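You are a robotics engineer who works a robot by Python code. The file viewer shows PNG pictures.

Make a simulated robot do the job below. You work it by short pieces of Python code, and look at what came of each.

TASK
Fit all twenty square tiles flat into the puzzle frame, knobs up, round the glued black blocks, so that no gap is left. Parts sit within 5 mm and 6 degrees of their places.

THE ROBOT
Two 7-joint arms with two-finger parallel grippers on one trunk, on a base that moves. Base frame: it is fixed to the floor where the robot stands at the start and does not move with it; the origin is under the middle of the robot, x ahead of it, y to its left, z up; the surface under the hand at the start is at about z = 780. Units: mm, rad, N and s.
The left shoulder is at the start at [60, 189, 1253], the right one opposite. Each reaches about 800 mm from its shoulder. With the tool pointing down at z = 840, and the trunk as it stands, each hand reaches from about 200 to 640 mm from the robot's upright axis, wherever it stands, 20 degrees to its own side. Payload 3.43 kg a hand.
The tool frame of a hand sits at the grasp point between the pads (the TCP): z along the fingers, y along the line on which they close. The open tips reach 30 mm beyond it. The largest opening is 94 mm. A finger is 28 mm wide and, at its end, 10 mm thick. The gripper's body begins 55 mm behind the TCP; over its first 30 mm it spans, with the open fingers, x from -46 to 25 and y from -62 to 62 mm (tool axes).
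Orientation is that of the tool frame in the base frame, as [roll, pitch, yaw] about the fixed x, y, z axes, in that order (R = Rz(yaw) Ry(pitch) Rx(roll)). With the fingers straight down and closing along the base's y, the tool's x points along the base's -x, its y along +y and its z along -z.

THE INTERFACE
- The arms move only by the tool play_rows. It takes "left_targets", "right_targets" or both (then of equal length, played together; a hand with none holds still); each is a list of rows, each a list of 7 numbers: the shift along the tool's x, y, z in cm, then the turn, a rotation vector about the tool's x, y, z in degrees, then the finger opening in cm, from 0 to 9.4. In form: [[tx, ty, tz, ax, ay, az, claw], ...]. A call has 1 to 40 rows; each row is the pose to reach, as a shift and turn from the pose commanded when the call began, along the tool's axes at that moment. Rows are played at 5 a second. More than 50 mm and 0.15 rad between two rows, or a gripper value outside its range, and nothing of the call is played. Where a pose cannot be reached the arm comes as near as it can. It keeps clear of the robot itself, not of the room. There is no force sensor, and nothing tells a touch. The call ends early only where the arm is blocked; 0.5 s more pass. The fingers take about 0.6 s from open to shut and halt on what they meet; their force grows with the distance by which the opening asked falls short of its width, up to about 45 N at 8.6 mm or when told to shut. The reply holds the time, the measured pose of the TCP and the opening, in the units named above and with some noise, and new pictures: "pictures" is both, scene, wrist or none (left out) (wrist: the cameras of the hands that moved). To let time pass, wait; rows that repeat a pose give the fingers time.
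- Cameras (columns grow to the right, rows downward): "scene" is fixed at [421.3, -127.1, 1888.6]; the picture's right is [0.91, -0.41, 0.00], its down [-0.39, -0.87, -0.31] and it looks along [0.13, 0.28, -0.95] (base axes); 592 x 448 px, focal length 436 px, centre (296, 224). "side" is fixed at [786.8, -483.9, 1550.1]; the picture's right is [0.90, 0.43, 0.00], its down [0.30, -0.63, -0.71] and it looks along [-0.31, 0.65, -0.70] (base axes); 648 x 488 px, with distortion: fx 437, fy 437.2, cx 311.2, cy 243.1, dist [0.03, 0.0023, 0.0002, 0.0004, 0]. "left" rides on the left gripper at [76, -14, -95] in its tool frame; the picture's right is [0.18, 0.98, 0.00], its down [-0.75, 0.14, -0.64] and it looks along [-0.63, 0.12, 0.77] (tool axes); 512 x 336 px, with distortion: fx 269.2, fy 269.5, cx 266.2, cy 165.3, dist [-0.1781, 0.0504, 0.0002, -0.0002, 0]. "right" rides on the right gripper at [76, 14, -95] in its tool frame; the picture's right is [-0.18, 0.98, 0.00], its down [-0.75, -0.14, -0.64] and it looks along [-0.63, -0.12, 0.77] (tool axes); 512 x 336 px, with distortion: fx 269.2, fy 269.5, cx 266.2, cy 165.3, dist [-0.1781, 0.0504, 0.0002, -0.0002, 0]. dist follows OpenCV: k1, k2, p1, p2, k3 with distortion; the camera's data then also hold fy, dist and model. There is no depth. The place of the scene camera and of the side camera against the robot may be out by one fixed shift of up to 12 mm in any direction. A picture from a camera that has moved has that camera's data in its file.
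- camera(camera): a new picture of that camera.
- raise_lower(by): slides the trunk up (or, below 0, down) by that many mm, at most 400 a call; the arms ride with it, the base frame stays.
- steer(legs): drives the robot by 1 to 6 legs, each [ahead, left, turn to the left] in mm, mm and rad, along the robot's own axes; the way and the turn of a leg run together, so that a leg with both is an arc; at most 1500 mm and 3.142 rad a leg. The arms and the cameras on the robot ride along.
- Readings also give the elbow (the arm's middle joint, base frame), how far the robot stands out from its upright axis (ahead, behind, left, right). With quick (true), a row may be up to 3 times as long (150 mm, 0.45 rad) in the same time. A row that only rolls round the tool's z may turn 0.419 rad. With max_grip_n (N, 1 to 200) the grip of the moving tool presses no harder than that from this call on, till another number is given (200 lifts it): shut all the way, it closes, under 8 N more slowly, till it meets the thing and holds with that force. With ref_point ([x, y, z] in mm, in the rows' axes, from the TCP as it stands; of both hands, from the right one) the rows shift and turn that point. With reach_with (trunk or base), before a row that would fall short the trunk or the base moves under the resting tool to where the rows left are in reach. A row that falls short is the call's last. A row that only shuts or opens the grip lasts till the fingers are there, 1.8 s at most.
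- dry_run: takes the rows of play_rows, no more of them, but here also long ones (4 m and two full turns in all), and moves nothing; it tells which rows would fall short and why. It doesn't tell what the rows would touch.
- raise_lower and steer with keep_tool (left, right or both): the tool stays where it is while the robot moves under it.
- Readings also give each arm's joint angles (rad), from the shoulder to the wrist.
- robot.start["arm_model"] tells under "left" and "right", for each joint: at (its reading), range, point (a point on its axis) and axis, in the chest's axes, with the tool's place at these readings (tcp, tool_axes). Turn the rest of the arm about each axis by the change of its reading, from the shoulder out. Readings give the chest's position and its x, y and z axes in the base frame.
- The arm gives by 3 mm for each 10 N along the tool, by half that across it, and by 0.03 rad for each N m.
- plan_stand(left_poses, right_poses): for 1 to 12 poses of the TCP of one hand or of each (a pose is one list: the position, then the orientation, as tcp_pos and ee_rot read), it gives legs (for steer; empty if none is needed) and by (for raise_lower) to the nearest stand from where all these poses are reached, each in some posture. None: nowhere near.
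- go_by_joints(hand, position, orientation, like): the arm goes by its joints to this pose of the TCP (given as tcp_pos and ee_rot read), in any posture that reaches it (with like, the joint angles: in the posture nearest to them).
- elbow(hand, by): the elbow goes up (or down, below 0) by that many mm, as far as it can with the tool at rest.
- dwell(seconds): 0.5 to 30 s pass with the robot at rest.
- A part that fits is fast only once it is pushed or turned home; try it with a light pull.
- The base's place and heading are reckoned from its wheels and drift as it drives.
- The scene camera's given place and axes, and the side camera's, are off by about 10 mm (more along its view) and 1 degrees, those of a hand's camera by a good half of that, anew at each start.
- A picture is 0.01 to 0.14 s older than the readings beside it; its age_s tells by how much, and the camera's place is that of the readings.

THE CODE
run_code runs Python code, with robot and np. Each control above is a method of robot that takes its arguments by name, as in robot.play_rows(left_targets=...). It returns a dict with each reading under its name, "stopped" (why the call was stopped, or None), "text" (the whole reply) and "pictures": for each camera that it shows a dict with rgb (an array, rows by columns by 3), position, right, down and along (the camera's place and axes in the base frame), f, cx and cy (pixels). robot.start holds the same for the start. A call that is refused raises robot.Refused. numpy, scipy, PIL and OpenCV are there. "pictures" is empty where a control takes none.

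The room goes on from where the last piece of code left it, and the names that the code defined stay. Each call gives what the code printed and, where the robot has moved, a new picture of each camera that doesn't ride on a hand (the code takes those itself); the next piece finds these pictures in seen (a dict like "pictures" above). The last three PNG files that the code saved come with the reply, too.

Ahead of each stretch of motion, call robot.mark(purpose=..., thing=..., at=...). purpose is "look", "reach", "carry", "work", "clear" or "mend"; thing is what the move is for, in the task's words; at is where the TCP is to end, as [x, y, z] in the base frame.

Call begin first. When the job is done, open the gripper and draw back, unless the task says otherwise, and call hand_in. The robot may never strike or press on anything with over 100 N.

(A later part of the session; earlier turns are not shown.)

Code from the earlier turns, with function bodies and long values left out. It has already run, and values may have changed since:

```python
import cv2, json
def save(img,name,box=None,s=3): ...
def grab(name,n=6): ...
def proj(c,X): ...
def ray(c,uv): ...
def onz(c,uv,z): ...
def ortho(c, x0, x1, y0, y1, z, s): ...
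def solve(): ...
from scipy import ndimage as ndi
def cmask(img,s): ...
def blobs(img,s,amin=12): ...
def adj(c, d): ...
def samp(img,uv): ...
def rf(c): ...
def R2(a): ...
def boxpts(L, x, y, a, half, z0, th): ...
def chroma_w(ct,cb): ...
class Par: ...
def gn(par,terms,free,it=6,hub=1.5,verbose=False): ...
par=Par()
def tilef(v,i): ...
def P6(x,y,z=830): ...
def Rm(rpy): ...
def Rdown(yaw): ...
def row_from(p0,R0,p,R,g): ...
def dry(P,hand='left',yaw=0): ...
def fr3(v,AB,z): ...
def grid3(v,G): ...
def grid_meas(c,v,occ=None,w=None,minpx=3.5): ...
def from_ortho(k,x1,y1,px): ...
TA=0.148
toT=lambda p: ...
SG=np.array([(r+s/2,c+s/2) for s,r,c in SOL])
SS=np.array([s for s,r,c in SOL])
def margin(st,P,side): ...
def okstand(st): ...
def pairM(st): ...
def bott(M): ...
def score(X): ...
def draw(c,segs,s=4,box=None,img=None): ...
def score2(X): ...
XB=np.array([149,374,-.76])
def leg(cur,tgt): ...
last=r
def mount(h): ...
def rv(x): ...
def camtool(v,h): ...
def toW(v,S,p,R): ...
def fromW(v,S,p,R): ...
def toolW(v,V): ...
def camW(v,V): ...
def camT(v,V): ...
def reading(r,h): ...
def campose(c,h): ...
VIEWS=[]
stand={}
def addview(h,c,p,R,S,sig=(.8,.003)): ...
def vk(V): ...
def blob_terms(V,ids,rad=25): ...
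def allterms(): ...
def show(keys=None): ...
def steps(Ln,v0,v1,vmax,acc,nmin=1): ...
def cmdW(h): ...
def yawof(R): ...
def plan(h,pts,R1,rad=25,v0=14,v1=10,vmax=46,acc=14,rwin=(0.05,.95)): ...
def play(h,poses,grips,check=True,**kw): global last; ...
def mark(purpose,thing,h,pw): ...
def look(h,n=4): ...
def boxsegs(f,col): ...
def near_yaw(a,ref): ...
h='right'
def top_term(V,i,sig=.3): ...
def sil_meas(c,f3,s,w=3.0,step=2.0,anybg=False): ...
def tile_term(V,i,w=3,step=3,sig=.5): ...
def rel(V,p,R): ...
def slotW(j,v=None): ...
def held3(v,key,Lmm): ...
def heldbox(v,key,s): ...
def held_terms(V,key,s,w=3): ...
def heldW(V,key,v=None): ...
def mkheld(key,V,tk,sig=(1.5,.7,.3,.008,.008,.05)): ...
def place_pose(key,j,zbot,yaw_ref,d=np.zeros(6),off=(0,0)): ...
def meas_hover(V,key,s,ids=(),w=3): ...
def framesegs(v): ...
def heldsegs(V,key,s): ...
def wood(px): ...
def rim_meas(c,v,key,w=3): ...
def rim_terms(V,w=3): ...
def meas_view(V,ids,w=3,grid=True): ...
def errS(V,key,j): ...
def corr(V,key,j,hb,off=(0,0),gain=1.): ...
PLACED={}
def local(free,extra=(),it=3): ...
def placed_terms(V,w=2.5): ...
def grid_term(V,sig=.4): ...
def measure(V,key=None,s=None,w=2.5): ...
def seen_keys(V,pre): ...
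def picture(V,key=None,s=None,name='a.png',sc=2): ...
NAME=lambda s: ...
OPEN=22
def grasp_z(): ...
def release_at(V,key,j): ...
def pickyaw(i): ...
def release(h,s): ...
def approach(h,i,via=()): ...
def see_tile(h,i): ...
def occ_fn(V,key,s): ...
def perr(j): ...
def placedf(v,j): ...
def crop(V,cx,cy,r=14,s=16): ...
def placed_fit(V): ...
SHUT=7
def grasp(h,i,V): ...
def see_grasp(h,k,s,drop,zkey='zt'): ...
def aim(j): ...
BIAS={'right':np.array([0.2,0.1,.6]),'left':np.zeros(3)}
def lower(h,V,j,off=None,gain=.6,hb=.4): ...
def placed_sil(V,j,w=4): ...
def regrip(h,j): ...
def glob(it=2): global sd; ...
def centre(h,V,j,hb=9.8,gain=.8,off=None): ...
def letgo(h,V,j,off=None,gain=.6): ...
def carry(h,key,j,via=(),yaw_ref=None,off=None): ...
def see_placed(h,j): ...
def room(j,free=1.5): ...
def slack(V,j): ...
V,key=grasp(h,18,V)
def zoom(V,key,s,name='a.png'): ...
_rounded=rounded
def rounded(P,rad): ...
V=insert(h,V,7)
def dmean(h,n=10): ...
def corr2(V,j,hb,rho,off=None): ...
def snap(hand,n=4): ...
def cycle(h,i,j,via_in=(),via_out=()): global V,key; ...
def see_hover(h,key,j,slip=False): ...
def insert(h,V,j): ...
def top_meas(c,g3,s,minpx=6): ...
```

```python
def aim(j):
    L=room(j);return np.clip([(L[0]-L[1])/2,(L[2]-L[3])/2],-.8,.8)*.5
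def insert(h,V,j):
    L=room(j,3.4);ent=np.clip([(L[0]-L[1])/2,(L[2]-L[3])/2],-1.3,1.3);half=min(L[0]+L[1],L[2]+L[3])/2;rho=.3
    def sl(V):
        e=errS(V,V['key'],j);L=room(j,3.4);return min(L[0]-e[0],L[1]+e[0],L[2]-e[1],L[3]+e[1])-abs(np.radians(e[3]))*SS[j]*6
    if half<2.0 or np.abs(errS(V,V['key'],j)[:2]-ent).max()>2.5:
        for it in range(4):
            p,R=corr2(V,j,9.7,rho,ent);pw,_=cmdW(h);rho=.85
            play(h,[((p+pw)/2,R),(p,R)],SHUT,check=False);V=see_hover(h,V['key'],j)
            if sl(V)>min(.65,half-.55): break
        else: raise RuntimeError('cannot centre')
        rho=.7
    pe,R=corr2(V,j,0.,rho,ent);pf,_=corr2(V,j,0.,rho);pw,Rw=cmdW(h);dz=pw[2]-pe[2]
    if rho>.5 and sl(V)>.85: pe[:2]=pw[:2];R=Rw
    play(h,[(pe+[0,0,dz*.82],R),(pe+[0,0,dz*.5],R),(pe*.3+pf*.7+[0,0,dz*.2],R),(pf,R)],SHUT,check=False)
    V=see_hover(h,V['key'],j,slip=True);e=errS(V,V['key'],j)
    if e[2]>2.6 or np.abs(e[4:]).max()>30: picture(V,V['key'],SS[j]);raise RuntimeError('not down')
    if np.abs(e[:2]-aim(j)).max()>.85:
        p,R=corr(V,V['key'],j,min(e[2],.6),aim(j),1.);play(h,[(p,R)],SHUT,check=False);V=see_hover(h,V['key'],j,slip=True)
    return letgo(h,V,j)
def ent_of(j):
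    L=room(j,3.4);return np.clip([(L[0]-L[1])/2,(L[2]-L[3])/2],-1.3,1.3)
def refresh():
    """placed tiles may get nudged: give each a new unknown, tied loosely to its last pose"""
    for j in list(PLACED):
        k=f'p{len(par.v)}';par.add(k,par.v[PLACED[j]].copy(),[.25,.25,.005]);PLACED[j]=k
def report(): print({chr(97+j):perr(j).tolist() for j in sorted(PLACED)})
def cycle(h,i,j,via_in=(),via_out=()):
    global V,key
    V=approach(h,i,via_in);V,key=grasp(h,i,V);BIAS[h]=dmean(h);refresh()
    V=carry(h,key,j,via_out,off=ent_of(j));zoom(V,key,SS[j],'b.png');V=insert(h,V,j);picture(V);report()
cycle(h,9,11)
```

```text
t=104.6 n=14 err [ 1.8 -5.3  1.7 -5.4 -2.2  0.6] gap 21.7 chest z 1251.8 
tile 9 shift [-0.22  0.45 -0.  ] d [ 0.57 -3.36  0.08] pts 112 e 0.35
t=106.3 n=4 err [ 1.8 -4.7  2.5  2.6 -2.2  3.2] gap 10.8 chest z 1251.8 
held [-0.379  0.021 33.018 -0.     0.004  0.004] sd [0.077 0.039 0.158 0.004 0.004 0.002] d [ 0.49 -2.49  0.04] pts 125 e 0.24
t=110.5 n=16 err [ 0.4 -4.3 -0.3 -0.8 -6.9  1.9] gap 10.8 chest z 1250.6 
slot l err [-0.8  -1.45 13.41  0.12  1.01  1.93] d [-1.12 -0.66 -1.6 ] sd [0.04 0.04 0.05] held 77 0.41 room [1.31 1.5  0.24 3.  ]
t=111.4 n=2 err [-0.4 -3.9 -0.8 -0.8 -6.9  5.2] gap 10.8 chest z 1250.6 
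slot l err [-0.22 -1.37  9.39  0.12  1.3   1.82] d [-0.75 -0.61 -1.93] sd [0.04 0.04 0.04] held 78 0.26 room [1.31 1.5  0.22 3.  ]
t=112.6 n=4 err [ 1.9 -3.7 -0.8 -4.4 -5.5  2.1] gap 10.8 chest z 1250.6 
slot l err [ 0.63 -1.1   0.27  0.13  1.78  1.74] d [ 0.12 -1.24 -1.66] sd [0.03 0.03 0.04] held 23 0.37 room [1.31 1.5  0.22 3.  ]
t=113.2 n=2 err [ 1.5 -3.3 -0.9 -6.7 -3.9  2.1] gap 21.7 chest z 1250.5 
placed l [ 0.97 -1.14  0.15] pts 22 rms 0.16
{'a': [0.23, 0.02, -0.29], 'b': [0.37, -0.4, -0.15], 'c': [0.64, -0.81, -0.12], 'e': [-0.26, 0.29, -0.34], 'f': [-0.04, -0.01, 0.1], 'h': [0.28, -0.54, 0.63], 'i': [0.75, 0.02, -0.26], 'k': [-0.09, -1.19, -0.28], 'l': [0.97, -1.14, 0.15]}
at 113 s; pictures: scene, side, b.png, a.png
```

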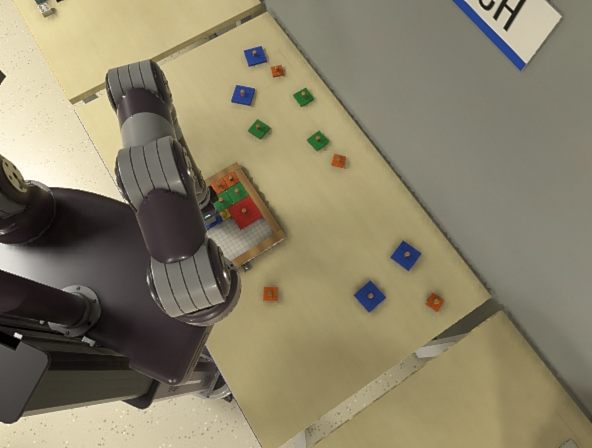

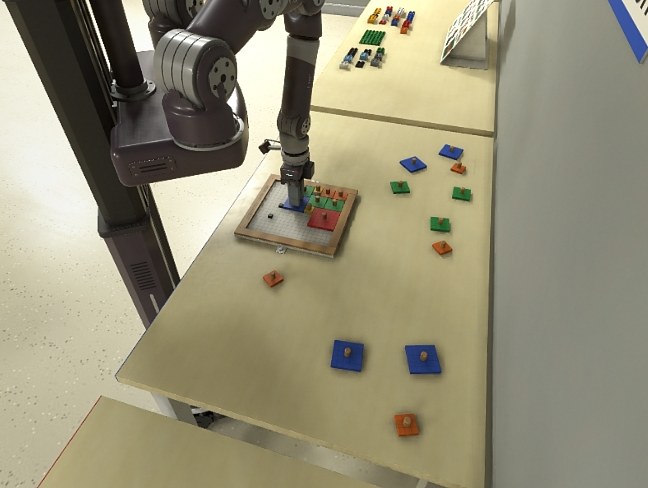

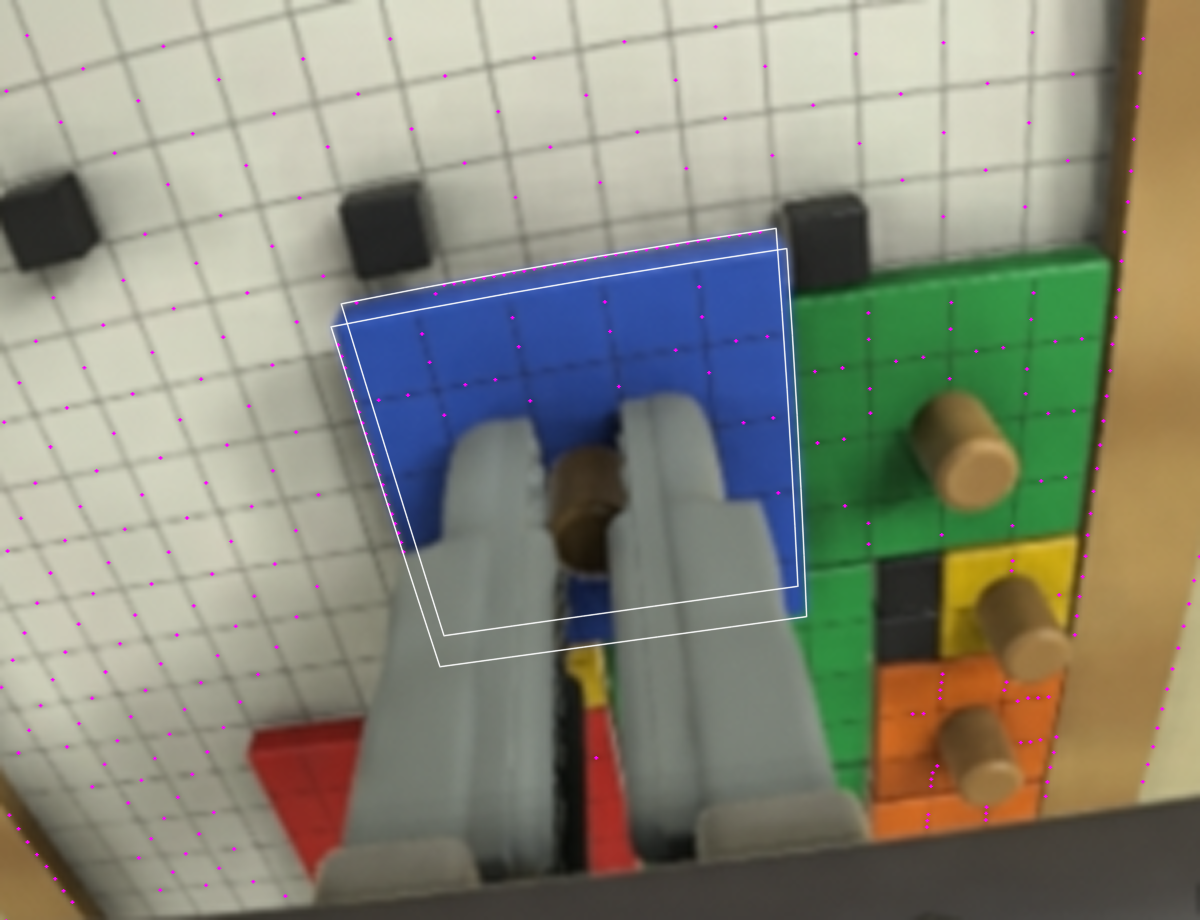

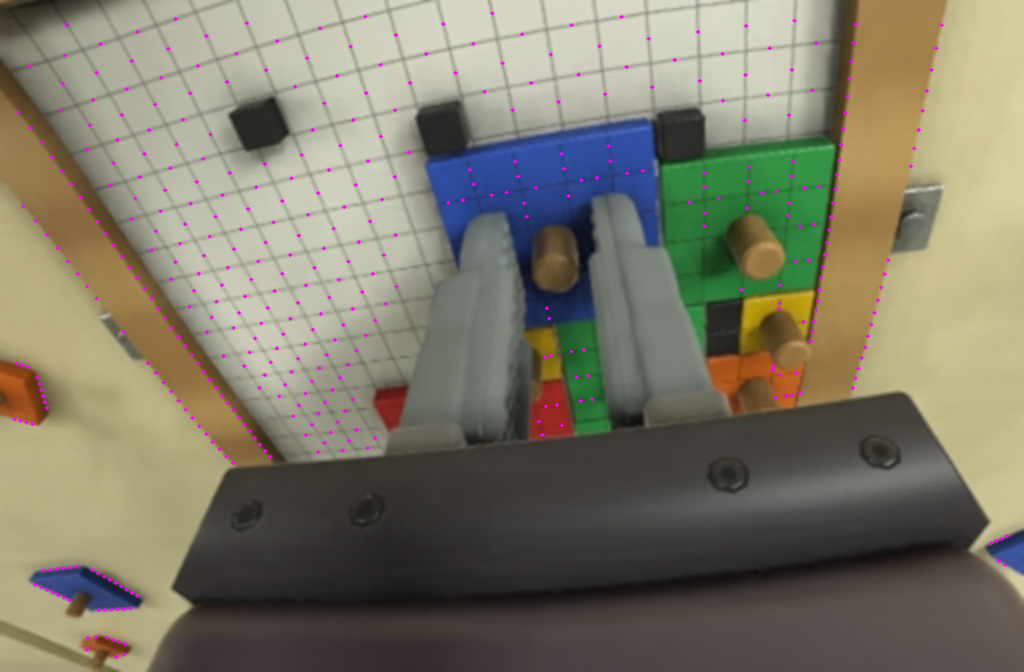

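```python
def nudge(h,V,j,tgt):
    e=errS(V,V['key'],j);d=tgt-e[:2];d=np.where(np.abs(d)>.45,d+.35*np.sign(d),0)
    p,R=corr(V,V['key'],j,min(e[2],.6),e[:2]+d,1.);play(h,[(p,R)],SHUT,check=False);return see_hover(h,V['key'],j,slip=True)
def insert(h,V,j,tgt=None):
    L=room(j,3.4);ent=ent_of(j);half=min(L[0]+L[1],L[2]+L[3])/2;rho=.3
    def sl(V):
        e=errS(V,V['key'],j);L=room(j,3.4);return min(L[0]-e[0],L[1]+e[0],L[2]-e[1],L[3]+e[1])-abs(np.radians(e[3]))*SS[j]*6
    if half<2.0 or np.abs(errS(V,V['key'],j)[:2]-ent).max()>2.5:
        for it in range(4):
            p,R=corr2(V,j,9.7,rho,ent_of(j));pw,_=cmdW(h);rho=.85
            play(h,[((p+pw)/2,R),(p,R)],SHUT,check=False);V=see_hover(h,V['key'],j)
            if sl(V)>min(.65,half-.55): break
        else: raise RuntimeError('cannot centre')
        rho=.7
    ent=ent_of(j);tgt=aim(j) if tgt is None else np.array(tgt,float)
    pe,R=corr2(V,j,0.,rho,ent);d=tgt-ent;pf,_=corr2(V,j,0.,rho,tgt+.3*np.sign(d)*(np.abs(d)>.5));pw,Rw=cmdW(h);dz=pw[2]-pe[2]
    if rho>.5 and sl(V)>.85: pe[:2]=pw[:2];R=Rw
    play(h,[(pe+[0,0,dz*.82],R),(pe+[0,0,dz*.5],R),(pe*.3+pf*.7+[0,0,dz*.2],R),(pf,R)],SHUT,check=False)
    V=see_hover(h,V['key'],j,slip=True);e=errS(V,V['key'],j)
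    if e[2]>2.6 or np.abs(e[4:]).max()>30: picture(V,V['key'],SS[j]);raise RuntimeError('not down')
    if np.abs(e[:2]-tgt).max()>.75: V=nudge(h,V,j,tgt)
    return letgo(h,V,j,tgt)
def cycle(h,i,j,via_in=(),via_out=(),tgt=None):
    global V,key
    V=approach(h,i,via_in);V,key=grasp(h,i,V);BIAS[h]=dmean(h);refresh()
    V=carry(h,key,j,via_out,off=ent_of(j));zoom(V,key,SS[j],'b.png');V=insert(h,V,j,tgt);picture(V);report()
cycle(h,13,3,tgt=(.3,-.4))
```

```text
t=116.9 n=16 err [ 0.7 -4.1  1.3 -3.9 -7.2 -4.8] gap 21.7 chest z 1250.6 
tile 13 shift [-0.6  -0.07  0.  ] d [-0.63 -3.3  -1.38] pts 117 e 0.33
t=119.2 n=4 err [ 0.5 -4.1  1.1 -3.6 -3.7  1.3] gap 10.8 chest z 1250.6 
held [-0.427  0.042 33.177 -0.002  0.004  0.003] sd [0.077 0.039 0.16  0.004 0.004 0.002] d [-0.04 -2.64 -1.13] pts 126 e 0.32
t=123.1 n=15 err [-0.4 -3.2  0.2 -6.9 -8.  -0.1] gap 10.8 chest z 1251.1 
slot d err [-1.26 -0.57 13.33  0.01  2.24  5.01] d [-0.8  -0.52 -1.49] sd [0.06 0.06 0.06] held 65 0.23 room [1.5  3.   0.71 1.5 ]
t=123.7 n=2 err [ 0.  -3.2  0.5 -7.3 -6.   0. ] gap 10.8 chest z 1251.1 
slot d err [-1.33 -0.59 10.63  0.    3.04  5.61] d [-0.87 -0.79 -0.55] sd [0.04 0.05 0.04] held 65 0.21 room [1.5  3.   0.71 1.5 ]
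t=124.8 n=4 err [-0.2 -3.   0.1 -5.3 -5.6  0. ] gap 10.8 chest z 1251.2 
slot d err [ 0.67 -0.63 -0.12  0.03  4.18  4.97] d [-0.62 -0.99 -0.67] sd [0.04 0.04 0.04] held 24 0.36 room [1.5 3.  0.7 1.5]
t=125.4 n=1 err [ 1.2 -2.9  0.8 -8.8 -3.2  1. ] gap 21.7 chest z 1251.1 
placed d [ 0.62 -0.66 -0.07] pts 25 rms 0.39
{'a': [0.23, 0.02, -0.29], 'b': [0.36, -0.47, -0.16], 'c': [0.71, -0.79, -0.01], 'd': [0.62, -0.66, -0.07], 'e': [-0.26, 0.29, -0.34], 'f': [0.13, -0.03, 0.18], 'h': [0.28, -0.54, 0.63], 'i': [0.75, 0.02, -0.26], 'k': [-0.09, -1.19, -0.28], 'l': [0.97, -1.14, 0.15]}
at 125 s; pictures: scene, side, b.png, a.png
```

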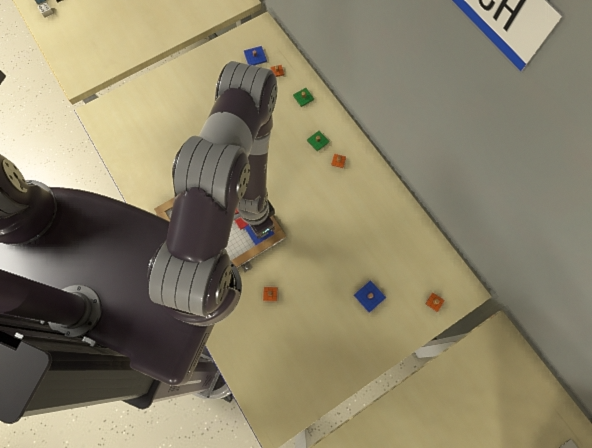

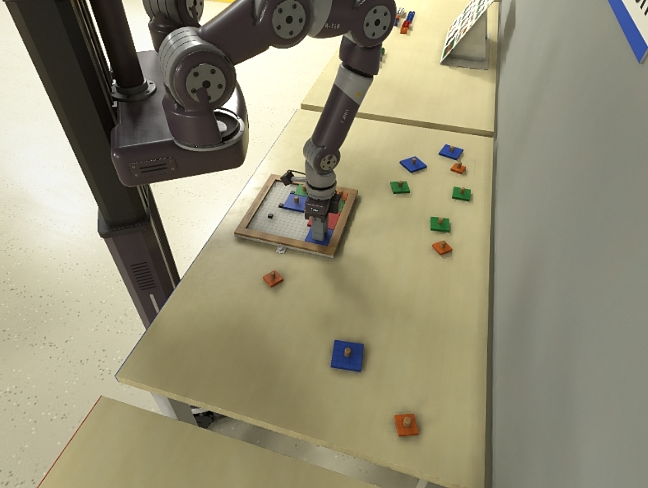

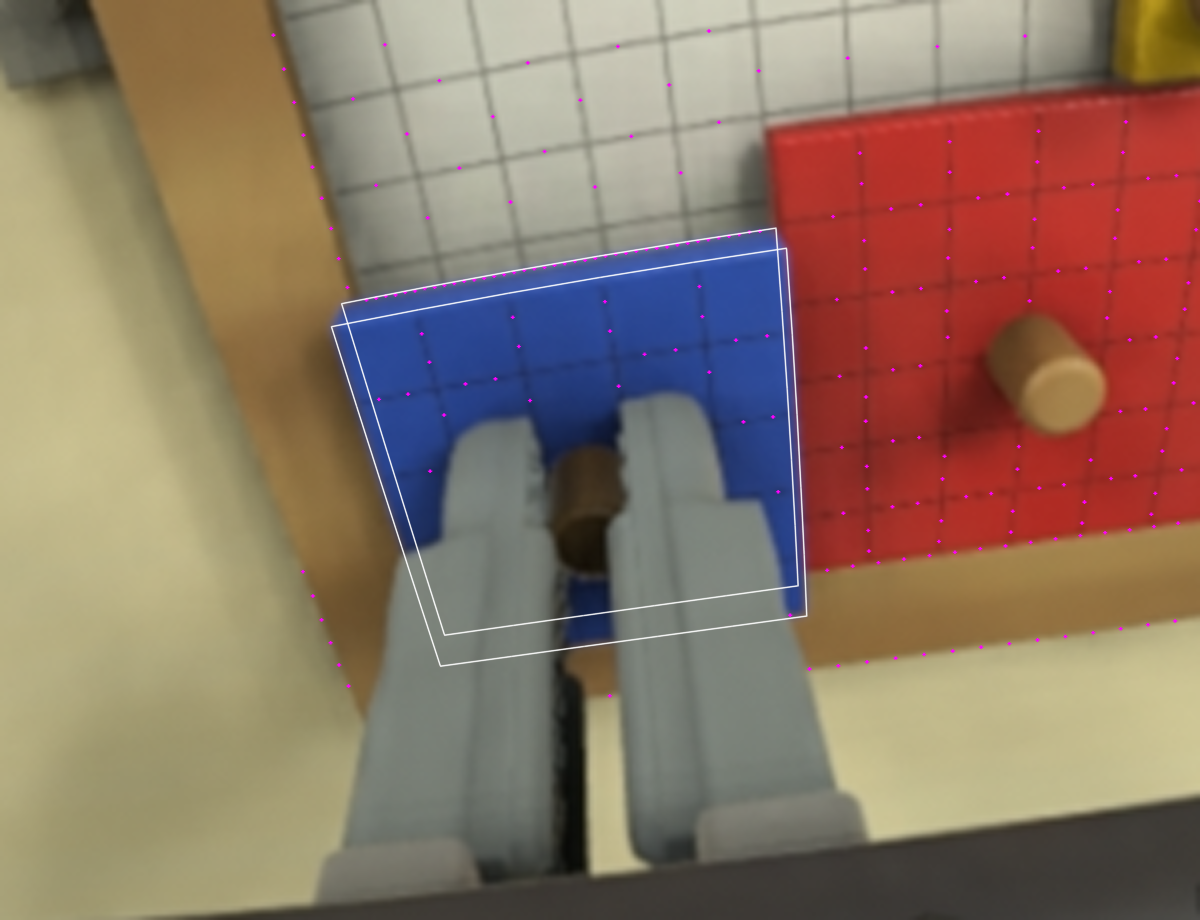

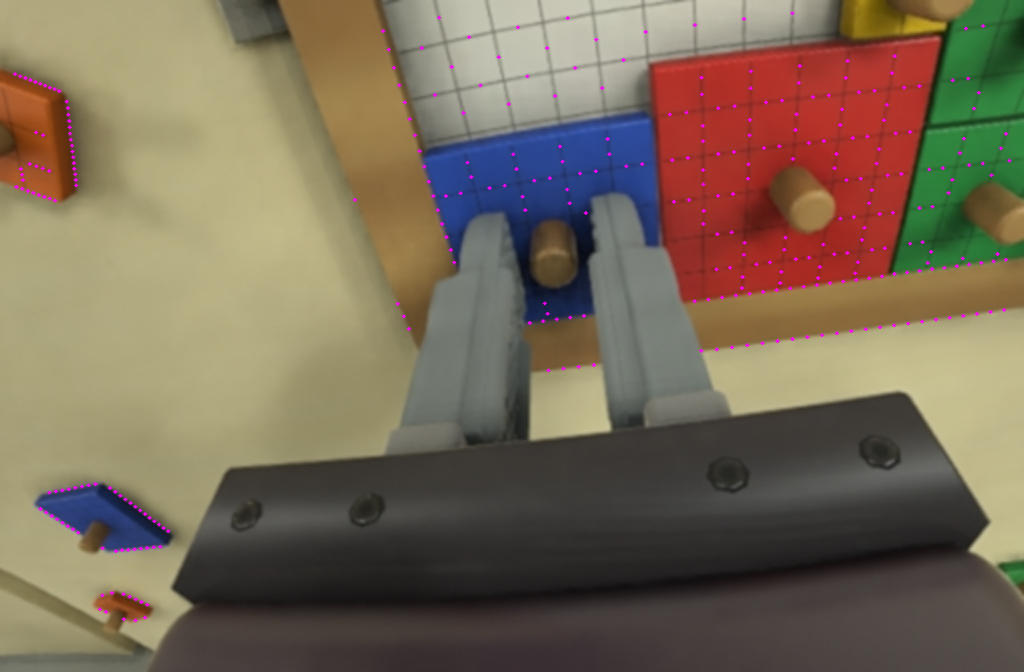

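```python
def rim_terms(V,w=3):
    T=[];P=[]
    for key in('hin','hout'):
        M=rim_meas(camW(par.v,V),par.v,key,w)
        if M is None: continue
        k=np.ones(len(M['U']),bool)
        if 'occ' in V: k&=~V['occ'](M['m'])
        if key=='hin':
            G=9-M['U']*9
            for j in V.get('placed',()): k&=~(np.abs(G-SG[j]).max(1)<SS[j]/2+.4)
        M={a:b[k] for a,b in M.items()}
        if k.sum()<2: continue
        T.append((vk(V)+['fr','zr',key],lambda v,M=M,key=key:((proj(camW(v,V),fr3(v,M['U']*v[key][0],v['zr'][0]))-M['m'])*M['n']).sum(1)/.6));P.append(M['m'])
    return T,P
glob()
cycle(h,7,14,tgt=(.1,.2))
```

```text
global 0.249 26922 11
right [-4.2426  2.6105 -3.151   0.0007 -0.0114 -0.0055] [0.118 0.165 0.199 0.001 0.001 0.001]
left [-1.6757 -2.8835 -3.9853  0.0026 -0.0055 -0.0007] [0.487 0.528 0.831 0.002 0.002 0.002]
zt [779.2171] [0.691]
zf [787.5659] [0.685]
zr [793.8647] [0.686]
th [7.9962] [0.02]
gap [1.2892] [0.03]
fr [379.6068 299.9098   0.1466] [0.09  0.094 0.001]
SA [  5.3786 -10.9891  -0.2647  -0.0028  -0.0026  -0.0332] [0.204 0.145 0.672 0.001 0.001 0.001]
{'b': [0.37, -0.52, -0.17], 'c': [0.72, -0.83, -0.01], 'a': [0.23, -0.05, -0.3], 'e': [-0.26, 0.23, -0.35], 'f': [0.14, -0.07, 0.18], 'h': [0.28, -0.59, 0.62], 'i': [0.74, -0.03, -0.27], 'k': [-0.08, -1.23, -0.29], 'l': [0.96, -1.18, 0.13], 'd': [0.63, -0.7, -0.07]}
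t=128.1 n=11 err [ 1.7 -3.9  1.8 -8.6 -5.2  2.1] gap 21.7 chest z 1252.0 
tile 7 shift [-0.24  0.19 -0.01] d [ 1.38 -1.   -0.04] pts 58 e 0.43
t=129.7 n=4 err [ 0.7 -3.4  0.7 -8.8 -3.7 -0.2] gap 10.8 chest z 1251.9 
held [-0.127 -0.075 32.78   0.     0.001 -0.013] sd [0.156 0.129 0.319 0.005 0.005 0.008] d [ 0.74 -1.02 -0.26] pts 34 e 0.35
t=133.5 n=17 err [ 0.5 -4.2 -1.2 -1.2 -2.4  2. ] gap 10.8 chest z 1250.7 
slot o err [-0.63 -0.08 13.02  0.08  2.89 -1.09] d [-0.03 -0.52 -0.83] sd [0.06 0.05 0.1 ] held 29 0.29 room [1.39 3.   1.5  1.5 ]
t=134.1 n=2 err [ 2.  -2.2 -3.3 -1.2 -2.4  2.9] gap 10.8 chest z 1250.7 
slot o err [-0.12 -0.47  9.24  0.09  2.65 -1.03] d [ 0.65 -0.75 -1.3 ] sd [0.06 0.05 0.09] held 29 0.26 room [1.39 3.   1.5  1.5 ]
t=135.4 n=4 err [-0.3 -3.6 -2.2  0.1 -4.2  1.9] gap 10.8 chest z 1250.7 
slot o err [-0.05  0.06  0.49  0.03  0.37 -3.14] d [-0.12 -0.93 -0.82] sd [0.06 0.05 0.09] held 4 0.34 room [1.39 3.   1.5  1.5 ]
t=136.2 n=1 err [ 1.  -4.6 -2.7 -1.9 -4.5  1.9] gap 21.7 chest z 1250.7 
placed o [0.34 0.07 0.1 ] pts 9 rms 0.21
{'a': [0.23, -0.05, -0.3], 'b': [0.37, -0.52, -0.17], 'c': [0.72, -0.83, -0.02], 'd': [0.63, -0.7, -0.07], 'e': [-0.26, 0.23, -0.35], 'f': [0.09, -0.07, 0.2], 'h': [0.28, -0.59, 0.62], 'i': [0.74, -0.02, -0.27], 'k': [-0.1, -1.14, -0.32], 'l': [0.94, -1.16, 0.12], 'o': [0.34, 0.07, 0.1]}
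at 136 s; pictures: scene, side, b.png, a.png
```

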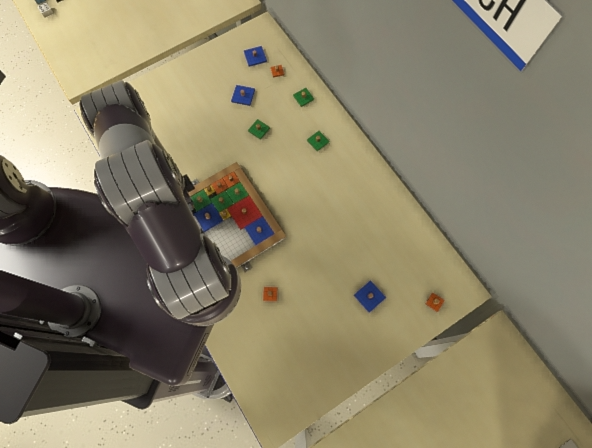

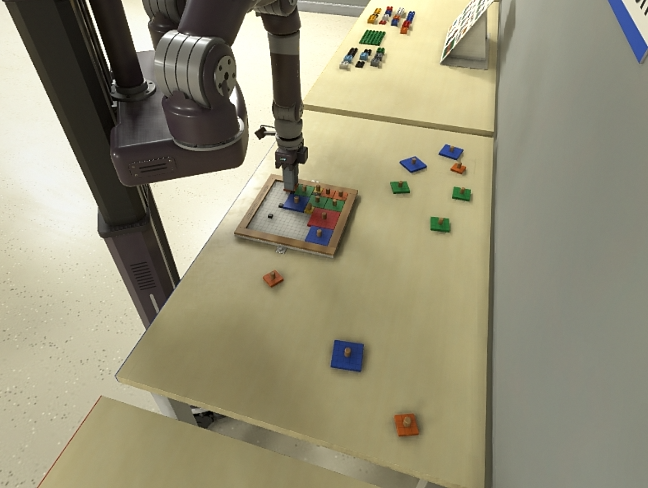

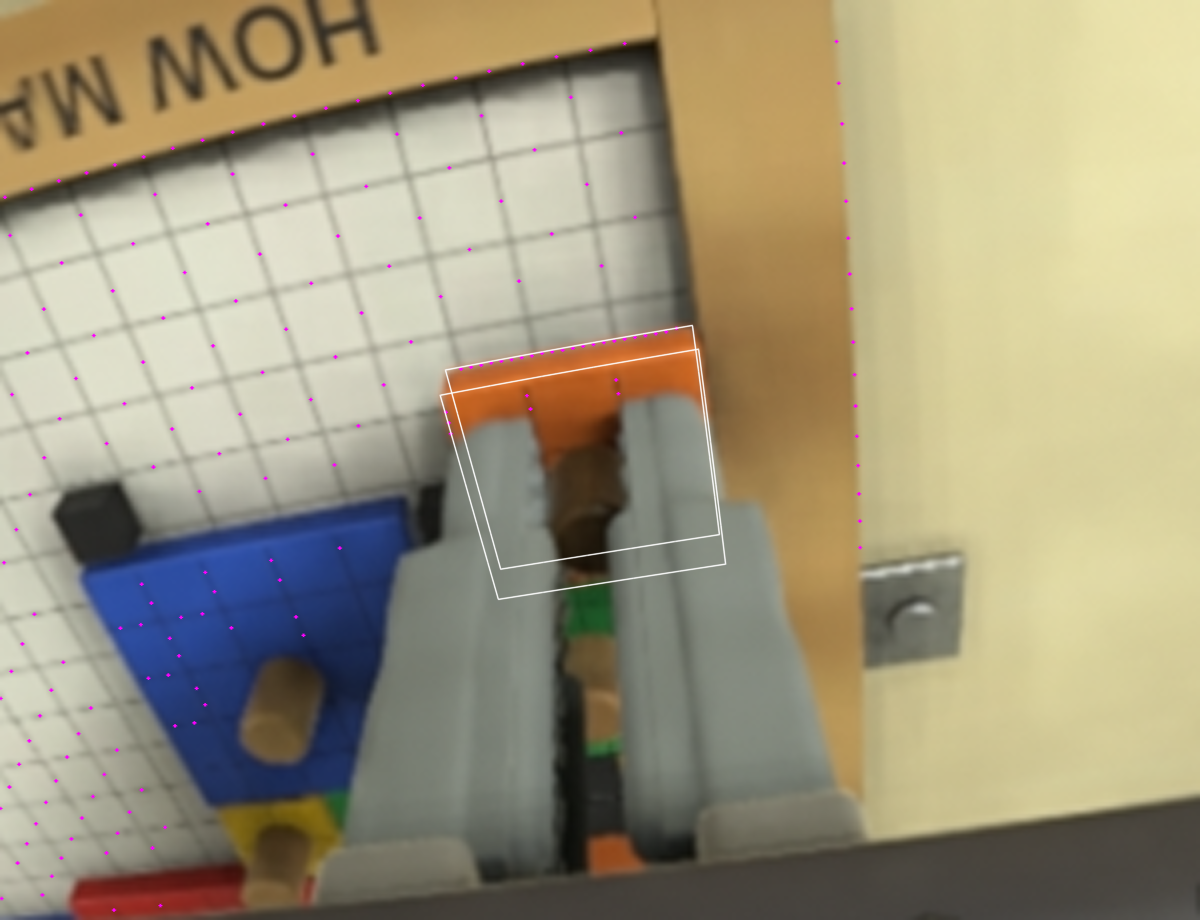

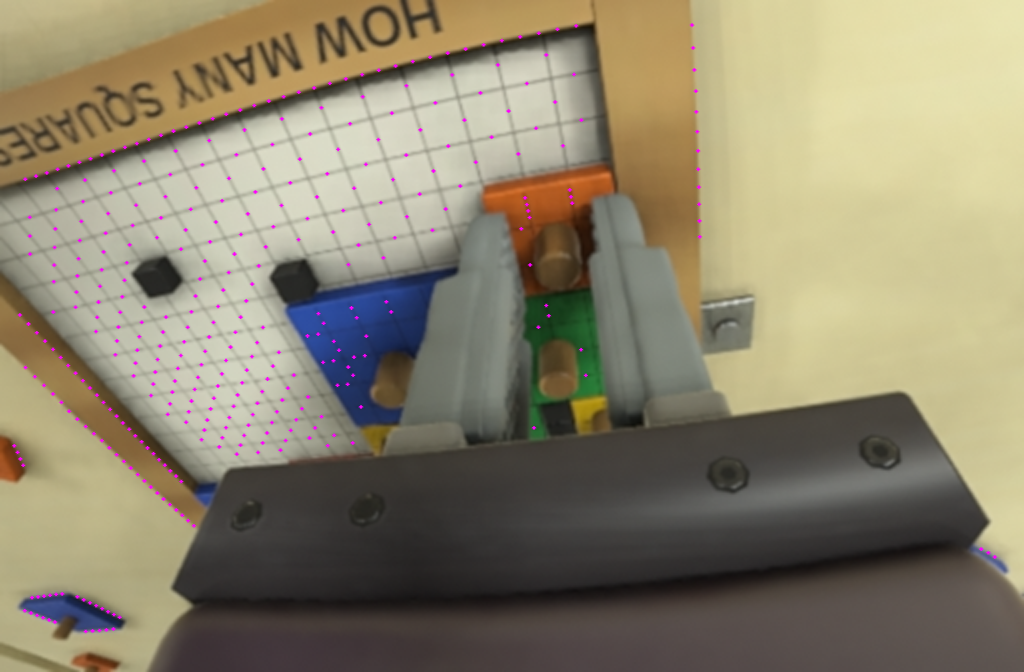

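```python
cycle(h,17,17,via_in=[(560,160)],via_out=[(540,190)],tgt=(0,.2))
```

```text
t=141.0 n=20 err [ 1.  -2.2  0.8 -5.  -4.  -0.1] gap 21.7 chest z 1252.0 
tile 17 shift [-0.27  0.17 -0.01] d [ 0.08 -0.05 -1.14] pts 65 e 0.43
t=142.6 n=4 err [ 1.2 -2.5  2.1 -6.6 -1.4 -2.2] gap 11.0 chest z 1252.0 
held [ 0.206 -0.059 33.381 -0.     0.001 -0.004] sd [0.217 0.12  0.469 0.005 0.005 0.008] d [ 0.   -0.   -0.73] pts 38 e 0.2
t=148.1 n=23 err [ 0.5 -4.8 -1.  -1.7 -5.5  0.4] gap 11.0 chest z 1251.7 
slot r err [-0.2  -0.81 12.88  0.03  0.68 -0.65] d [-0.56 -0.48 -1.09] sd [0.1  0.07 0.12] held 29 1.27 room [1.73 1.5  1.5  3.  ]
t=149.0 n=2 err [ 0.6 -3.4 -1.  -1.7 -5.5  0.7] gap 11.0 chest z 1251.7 
slot r err [ 0.28 -0.91  9.78  0.02  0.64 -0.28] d [-0.22 -0.44 -1.01] sd [0.09 0.07 0.11] held 7 0.25 room [1.74 1.5  1.5  3.  ]
t=150.2 n=4 err [ 0.1 -3.6 -2.  -1.9 -4.5  0.7] gap 11.0 chest z 1251.7 
slot r err [-0.03  0.44  0.31  0.01  0.48 -0.26] d [-0.24 -0.53 -0.7 ] sd [0.11 0.07 0.11] held 4 0.23 room [1.74 1.5  1.5  3.  ]
t=150.8 n=1 err [ 0.  -3.2 -2.3 -4.  -4.9  0.7] gap 21.6 chest z 1251.7 
placed r [0.57 0.7  0.13] pts 10 rms 0.23
{'a': [0.23, -0.05, -0.3], 'b': [0.37, -0.52, -0.17], 'c': [0.72, -0.83, -0.02], 'd': [0.63, -0.7, -0.07], 'e': [-0.26, 0.23, -0.35], 'f': [0.09, -0.07, 0.2], 'h': [0.28, -0.59, 0.62], 'i': [0.74, -0.02, -0.27], 'k': [-0.01, -1.13, -0.38], 'l': [0.86, -1.13, 0.12], 'o': [0.27, 0.02, 0.1], 'r': [0.57, 0.7, 0.13]}
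at 151 s; pictures: scene, side, b.png, a.png
```

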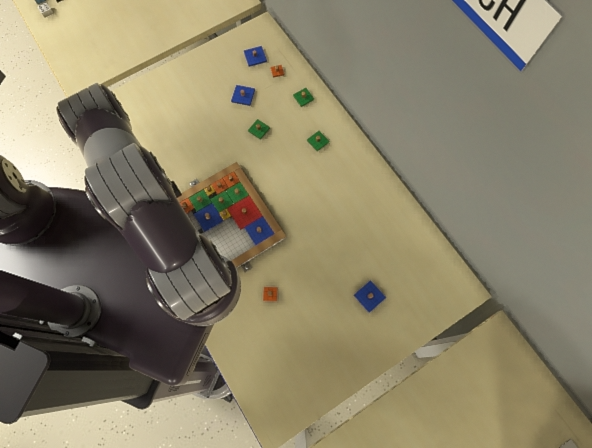

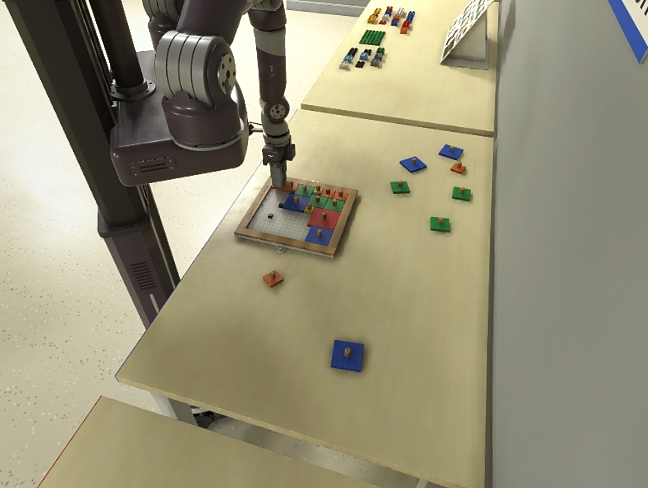

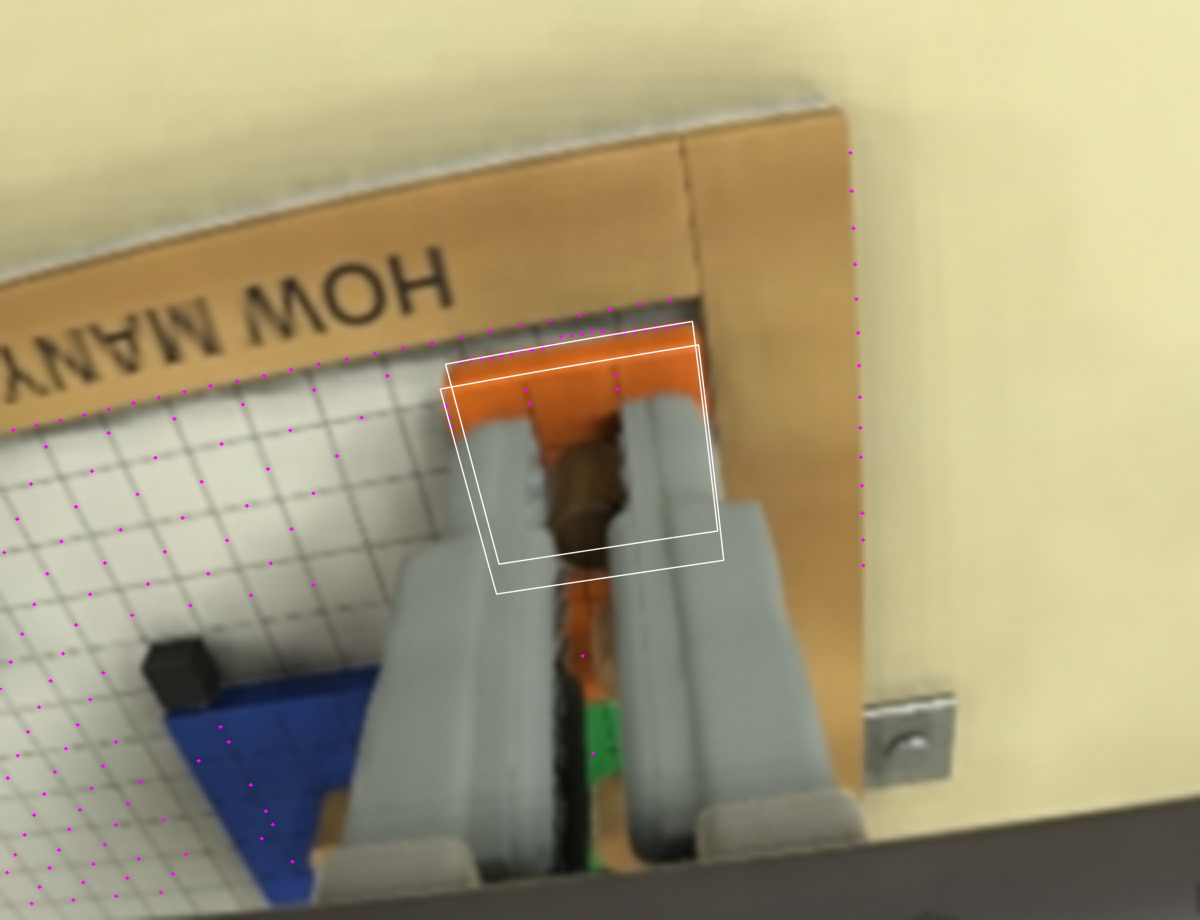

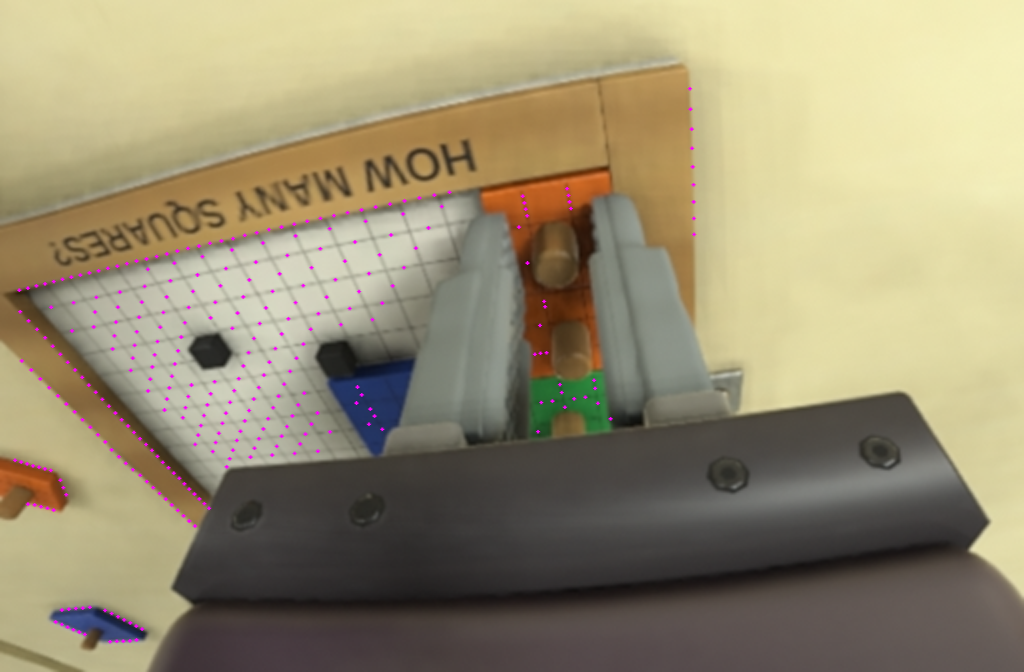

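```python
def see_hover(h,key,j,slip=False):
    V=look(h);s=SS[j];par.v[V['k']][:3]=dmean(h)
    for w in(4,2.5,2.5):
        measure(V,key,s,w)
        sil=[t for t in V['terms'] if key in t[0] and 'gap' in t[0]];V['terms']=[t for t in V['terms'] if not(key in t[0] and 'gap' in t[0])]
        sd,e,n=local([V['k'],key]+seen_keys(V,r'p\d'),it=2)
    hr=np.concatenate([t[1](par.v) for t in V['terms'] if key in t[0]]+[np.zeros(0)]);sr=np.concatenate([t[1](par.v) for t in sil]+[np.zeros(0)])
    V['key']=key;f=lambda r:(len(r),float(np.sqrt(np.mean(r**2)).round(2)) if len(r) else None)
    print('slot',chr(97+j),'err',errS(V,key,j).round(2),'d',par.v[V['k']][:3].round(2),'sd',sd[V['k']][:3].round(2),'lines',f(hr),'outline',f(sr),'room',room(j,3).round(2))
    if not slip and ((len(hr)>2 and f(hr)[1]>1.5) or (len(sr)>8 and np.median(np.abs(sr))>2)): zoom(V,key,s);raise RuntimeError('tile moved in the grip')
    return V
cycle(h,16,15,via_in=[(400,335),(540,190)],via_out=[(540,200),(400,335)],tgt=(0.,.2))
```

```text
t=155.3 n=17 err [-0.6 -2.1  0.1 -4.  -0.9 -0.7] gap 21.6 chest z 1250.2 
tile 16 shift [-0.4  -0.03  0.  ] d [ 0.11  0.01 -1.84] pts 122 e 0.3
t=157.5 n=4 err [ 1.4 -3.1  0.1 -4.6  1.  -2.2] gap 10.7 chest z 1250.2 
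held [ 0.283 -0.002 34.171 -0.003  0.002 -0.004] sd [0.08  0.039 0.171 0.004 0.004 0.002] d [ 0.    0.   -0.64] pts 125 e 0.23
t=162.2 n=19 err [ 1.9 -4.  -1.1 -9.7 -6.9  1.4] gap 10.7 chest z 1252.4 
slot p err [ 0.31  0.14 13.76  0.18  2.21  0.85] d [-0.02 -0.18 -0.41] sd [0.07 0.06 0.08] lines (26, 0.56) outline (20, 0.91) room [1.5  1.5  1.57 1.5 ]
t=163.0 n=2 err [ 0.5 -3.1 -0.6 -7.6 -7.5  3.2] gap 10.7 chest z 1252.4 
slot p err [0.11 0.47 9.91 0.19 3.55 0.12] d [-0.11  0.06 -0.2 ] sd [0.05 0.05 0.07] lines (26, 0.45) outline (20, 0.23) room [1.5  1.5  1.55 1.5 ]
t=164.1 n=4 err [ 0.2 -2.8 -0.4 -7.6 -7.5  3.2] gap 10.7 chest z 1252.4 
slot p err [0.25 0.75 0.44 0.22 4.1  0.05] d [0.03 0.49 0.24] sd [0.06 0.05 0.06] lines (23, 0.23) outline (22, 0.33) room [1.5  1.5  1.59 1.5 ]
t=164.7 n=1 err [ 1.5 -2.2 -2.1 -8.8 -6.7 -5.8] gap 21.8 chest z 1252.4 
placed p [ 0.16  0.49 -0.06] pts 26 rms 0.21
{'a': [0.23, -0.05, -0.3], 'b': [0.37, -0.52, -0.17], 'c': [0.72, -0.83, -0.02], 'd': [0.63, -0.7, -0.07], 'e': [-0.26, 0.23, -0.35], 'f': [-0.03, -0.07, 0.15], 'h': [0.28, -0.41, 0.59], 'i': [0.74, -0.02, -0.27], 'k': [-0.13, -1.09, -0.4], 'l': [0.83, -1.14, 0.13], 'o': [0.3, 0.11, 0.13], 'p': [0.16, 0.49, -0.06], 'r': [0.58, 0.65, 0.05]}
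at 165 s; pictures: scene, side, b.png, a.png
```

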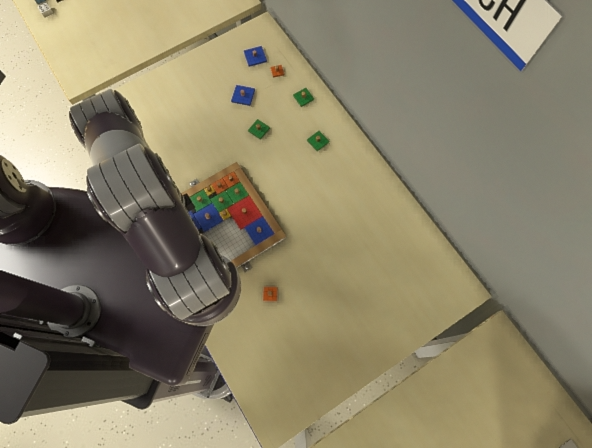

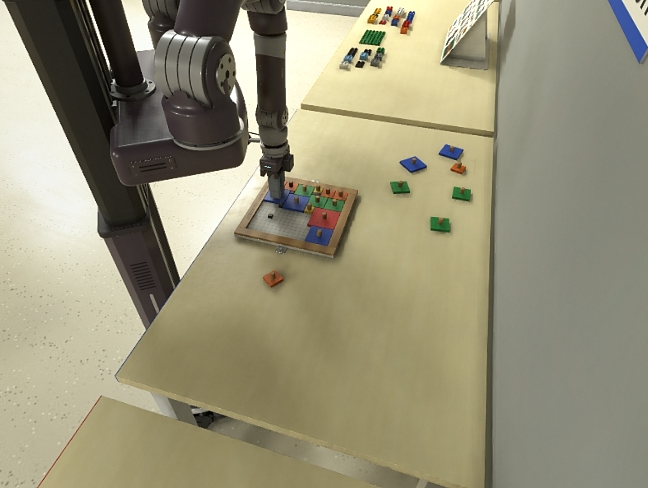

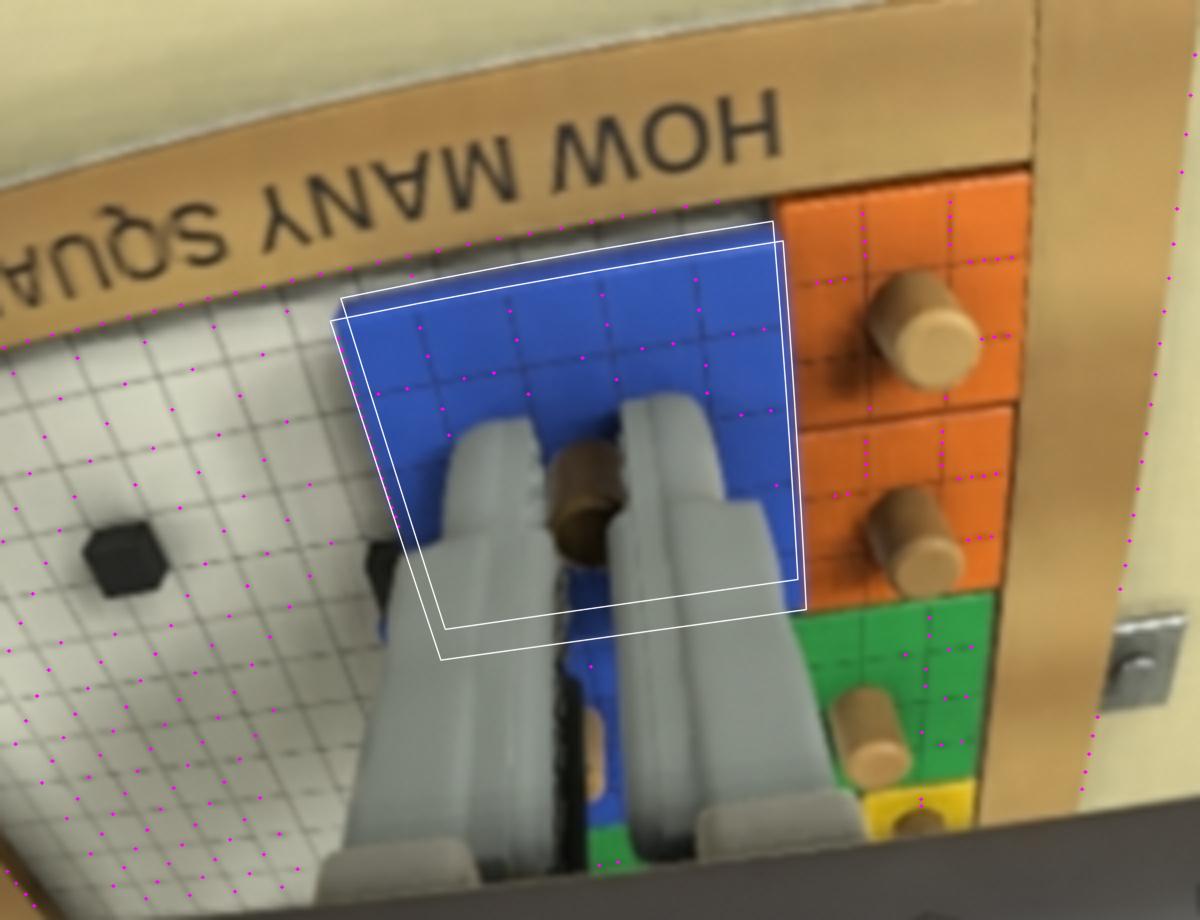

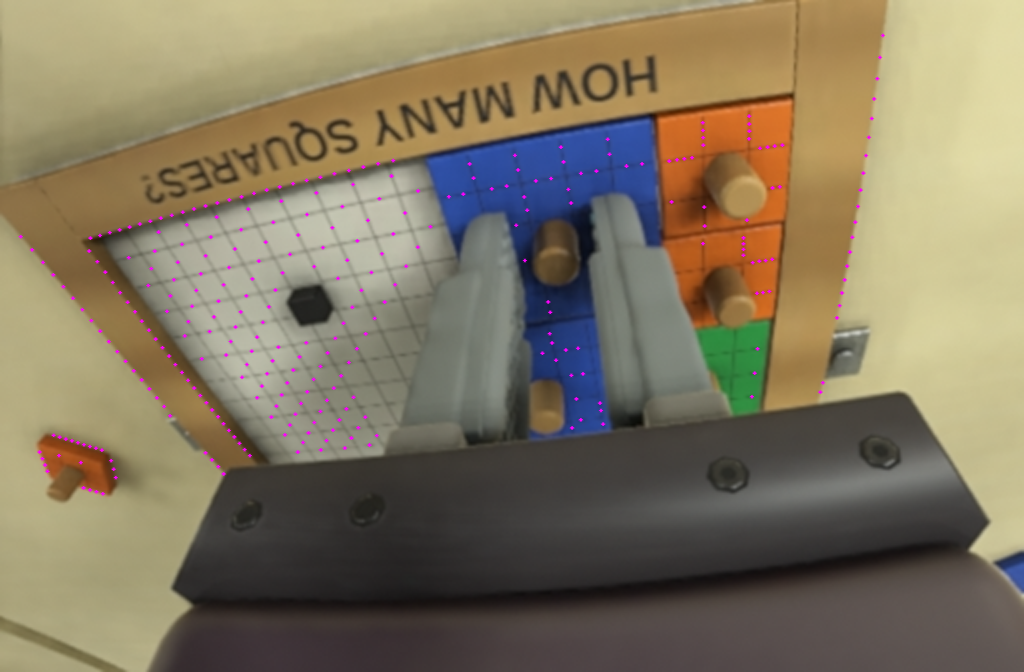

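```python
o=np.array(last['robot x, y, heading']);pb,Rb=toW(par.v,'SA',np.r_[o[:2],820],rv([0,0,o[2]]));cur=np.r_[pb[:2],np.arctan2(Rb[1,0],Rb[0,0])];print(cur,toT(cur[:2]))
pw,Rw=cmdW('right');park=np.r_[cur[:2]+R2(cur[2])@[310,-390],1080]
mark('clear','the blue square tile','right',park)
mid=np.r_[cur[:2]+R2(cur[2])@[350,-120],980]
play('right',plan('right',[pw+[0,0,60],mid,park],Rdown(cur[2]-.5),rad=[(25,50),(120,120)],v0=12,v1=14,rwin=(.15,.95)),OPEN)
tgt=np.r_[R2(TA)@XB[:2],XB[2]+TA];L=leg(cur,tgt);print(tgt,L)
robot.mark(purpose='reach',thing='the square tiles on the left of the table',at=[*map(float,tgt[:2]+R2(tgt[2])@[297,459]),1160.])
r=robot.steer(legs=[L]);print(r['text']);last=r
h='left';c2,_=snap('left',5);save(c2['rgb'],'a.png',None,2)
```

```text
[151.35666049 150.06027725   0.75477491] [171.82995833 126.1007173 ]
t=168.2 n=15 err [-0.  -2.6  1.7 -3.8 -5.  -0.4] gap 21.8 chest z 1251.3 
[ 92.220979   391.88300682  -0.612     ] [-45.171396664515264, 265.6224118349634, -1.36677491378423]
clock: 172.0
left_tcp_pos: [590.7, 588.3, 1161.5]
left_ee_rot: [-3.14, -0.002, 2.508]
left_finger_gap: 94.1
left_joint angles: [0.85, 0.33, 0.058, 1.979, 0.0, 0.775, -0.85]
left_elbow: [382.0, 542.7, 1536.2]
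right_tcp_pos: [90.7, -104.2, 1082.1]
right_ee_rot: [-3.138, 0.001, 2.004]
right_finger_gap: 21.8
right_joint angles: [0.705, 0.253, 0.396, 2.009, -0.005, 0.478, -0.195]
right_elbow: [53.2, 47.3, 1512.6]
trunk travel left (down, up): [-824.0, 166.0]
robot x, y, heading: [80.5, 395.7, -0.637]
stands out: [360.0, 249.0, 519.0, 451.0]
chest position: [81.0, 395.4, 1252.2]
chest axes: [[0.8062, -0.5916, -0.0011], [0.5916, 0.8062, 0.0002], [0.0008, -0.0008, 1.0]]
cut short: leg 1
at 172 s; pictures: scene, side, a.png
```

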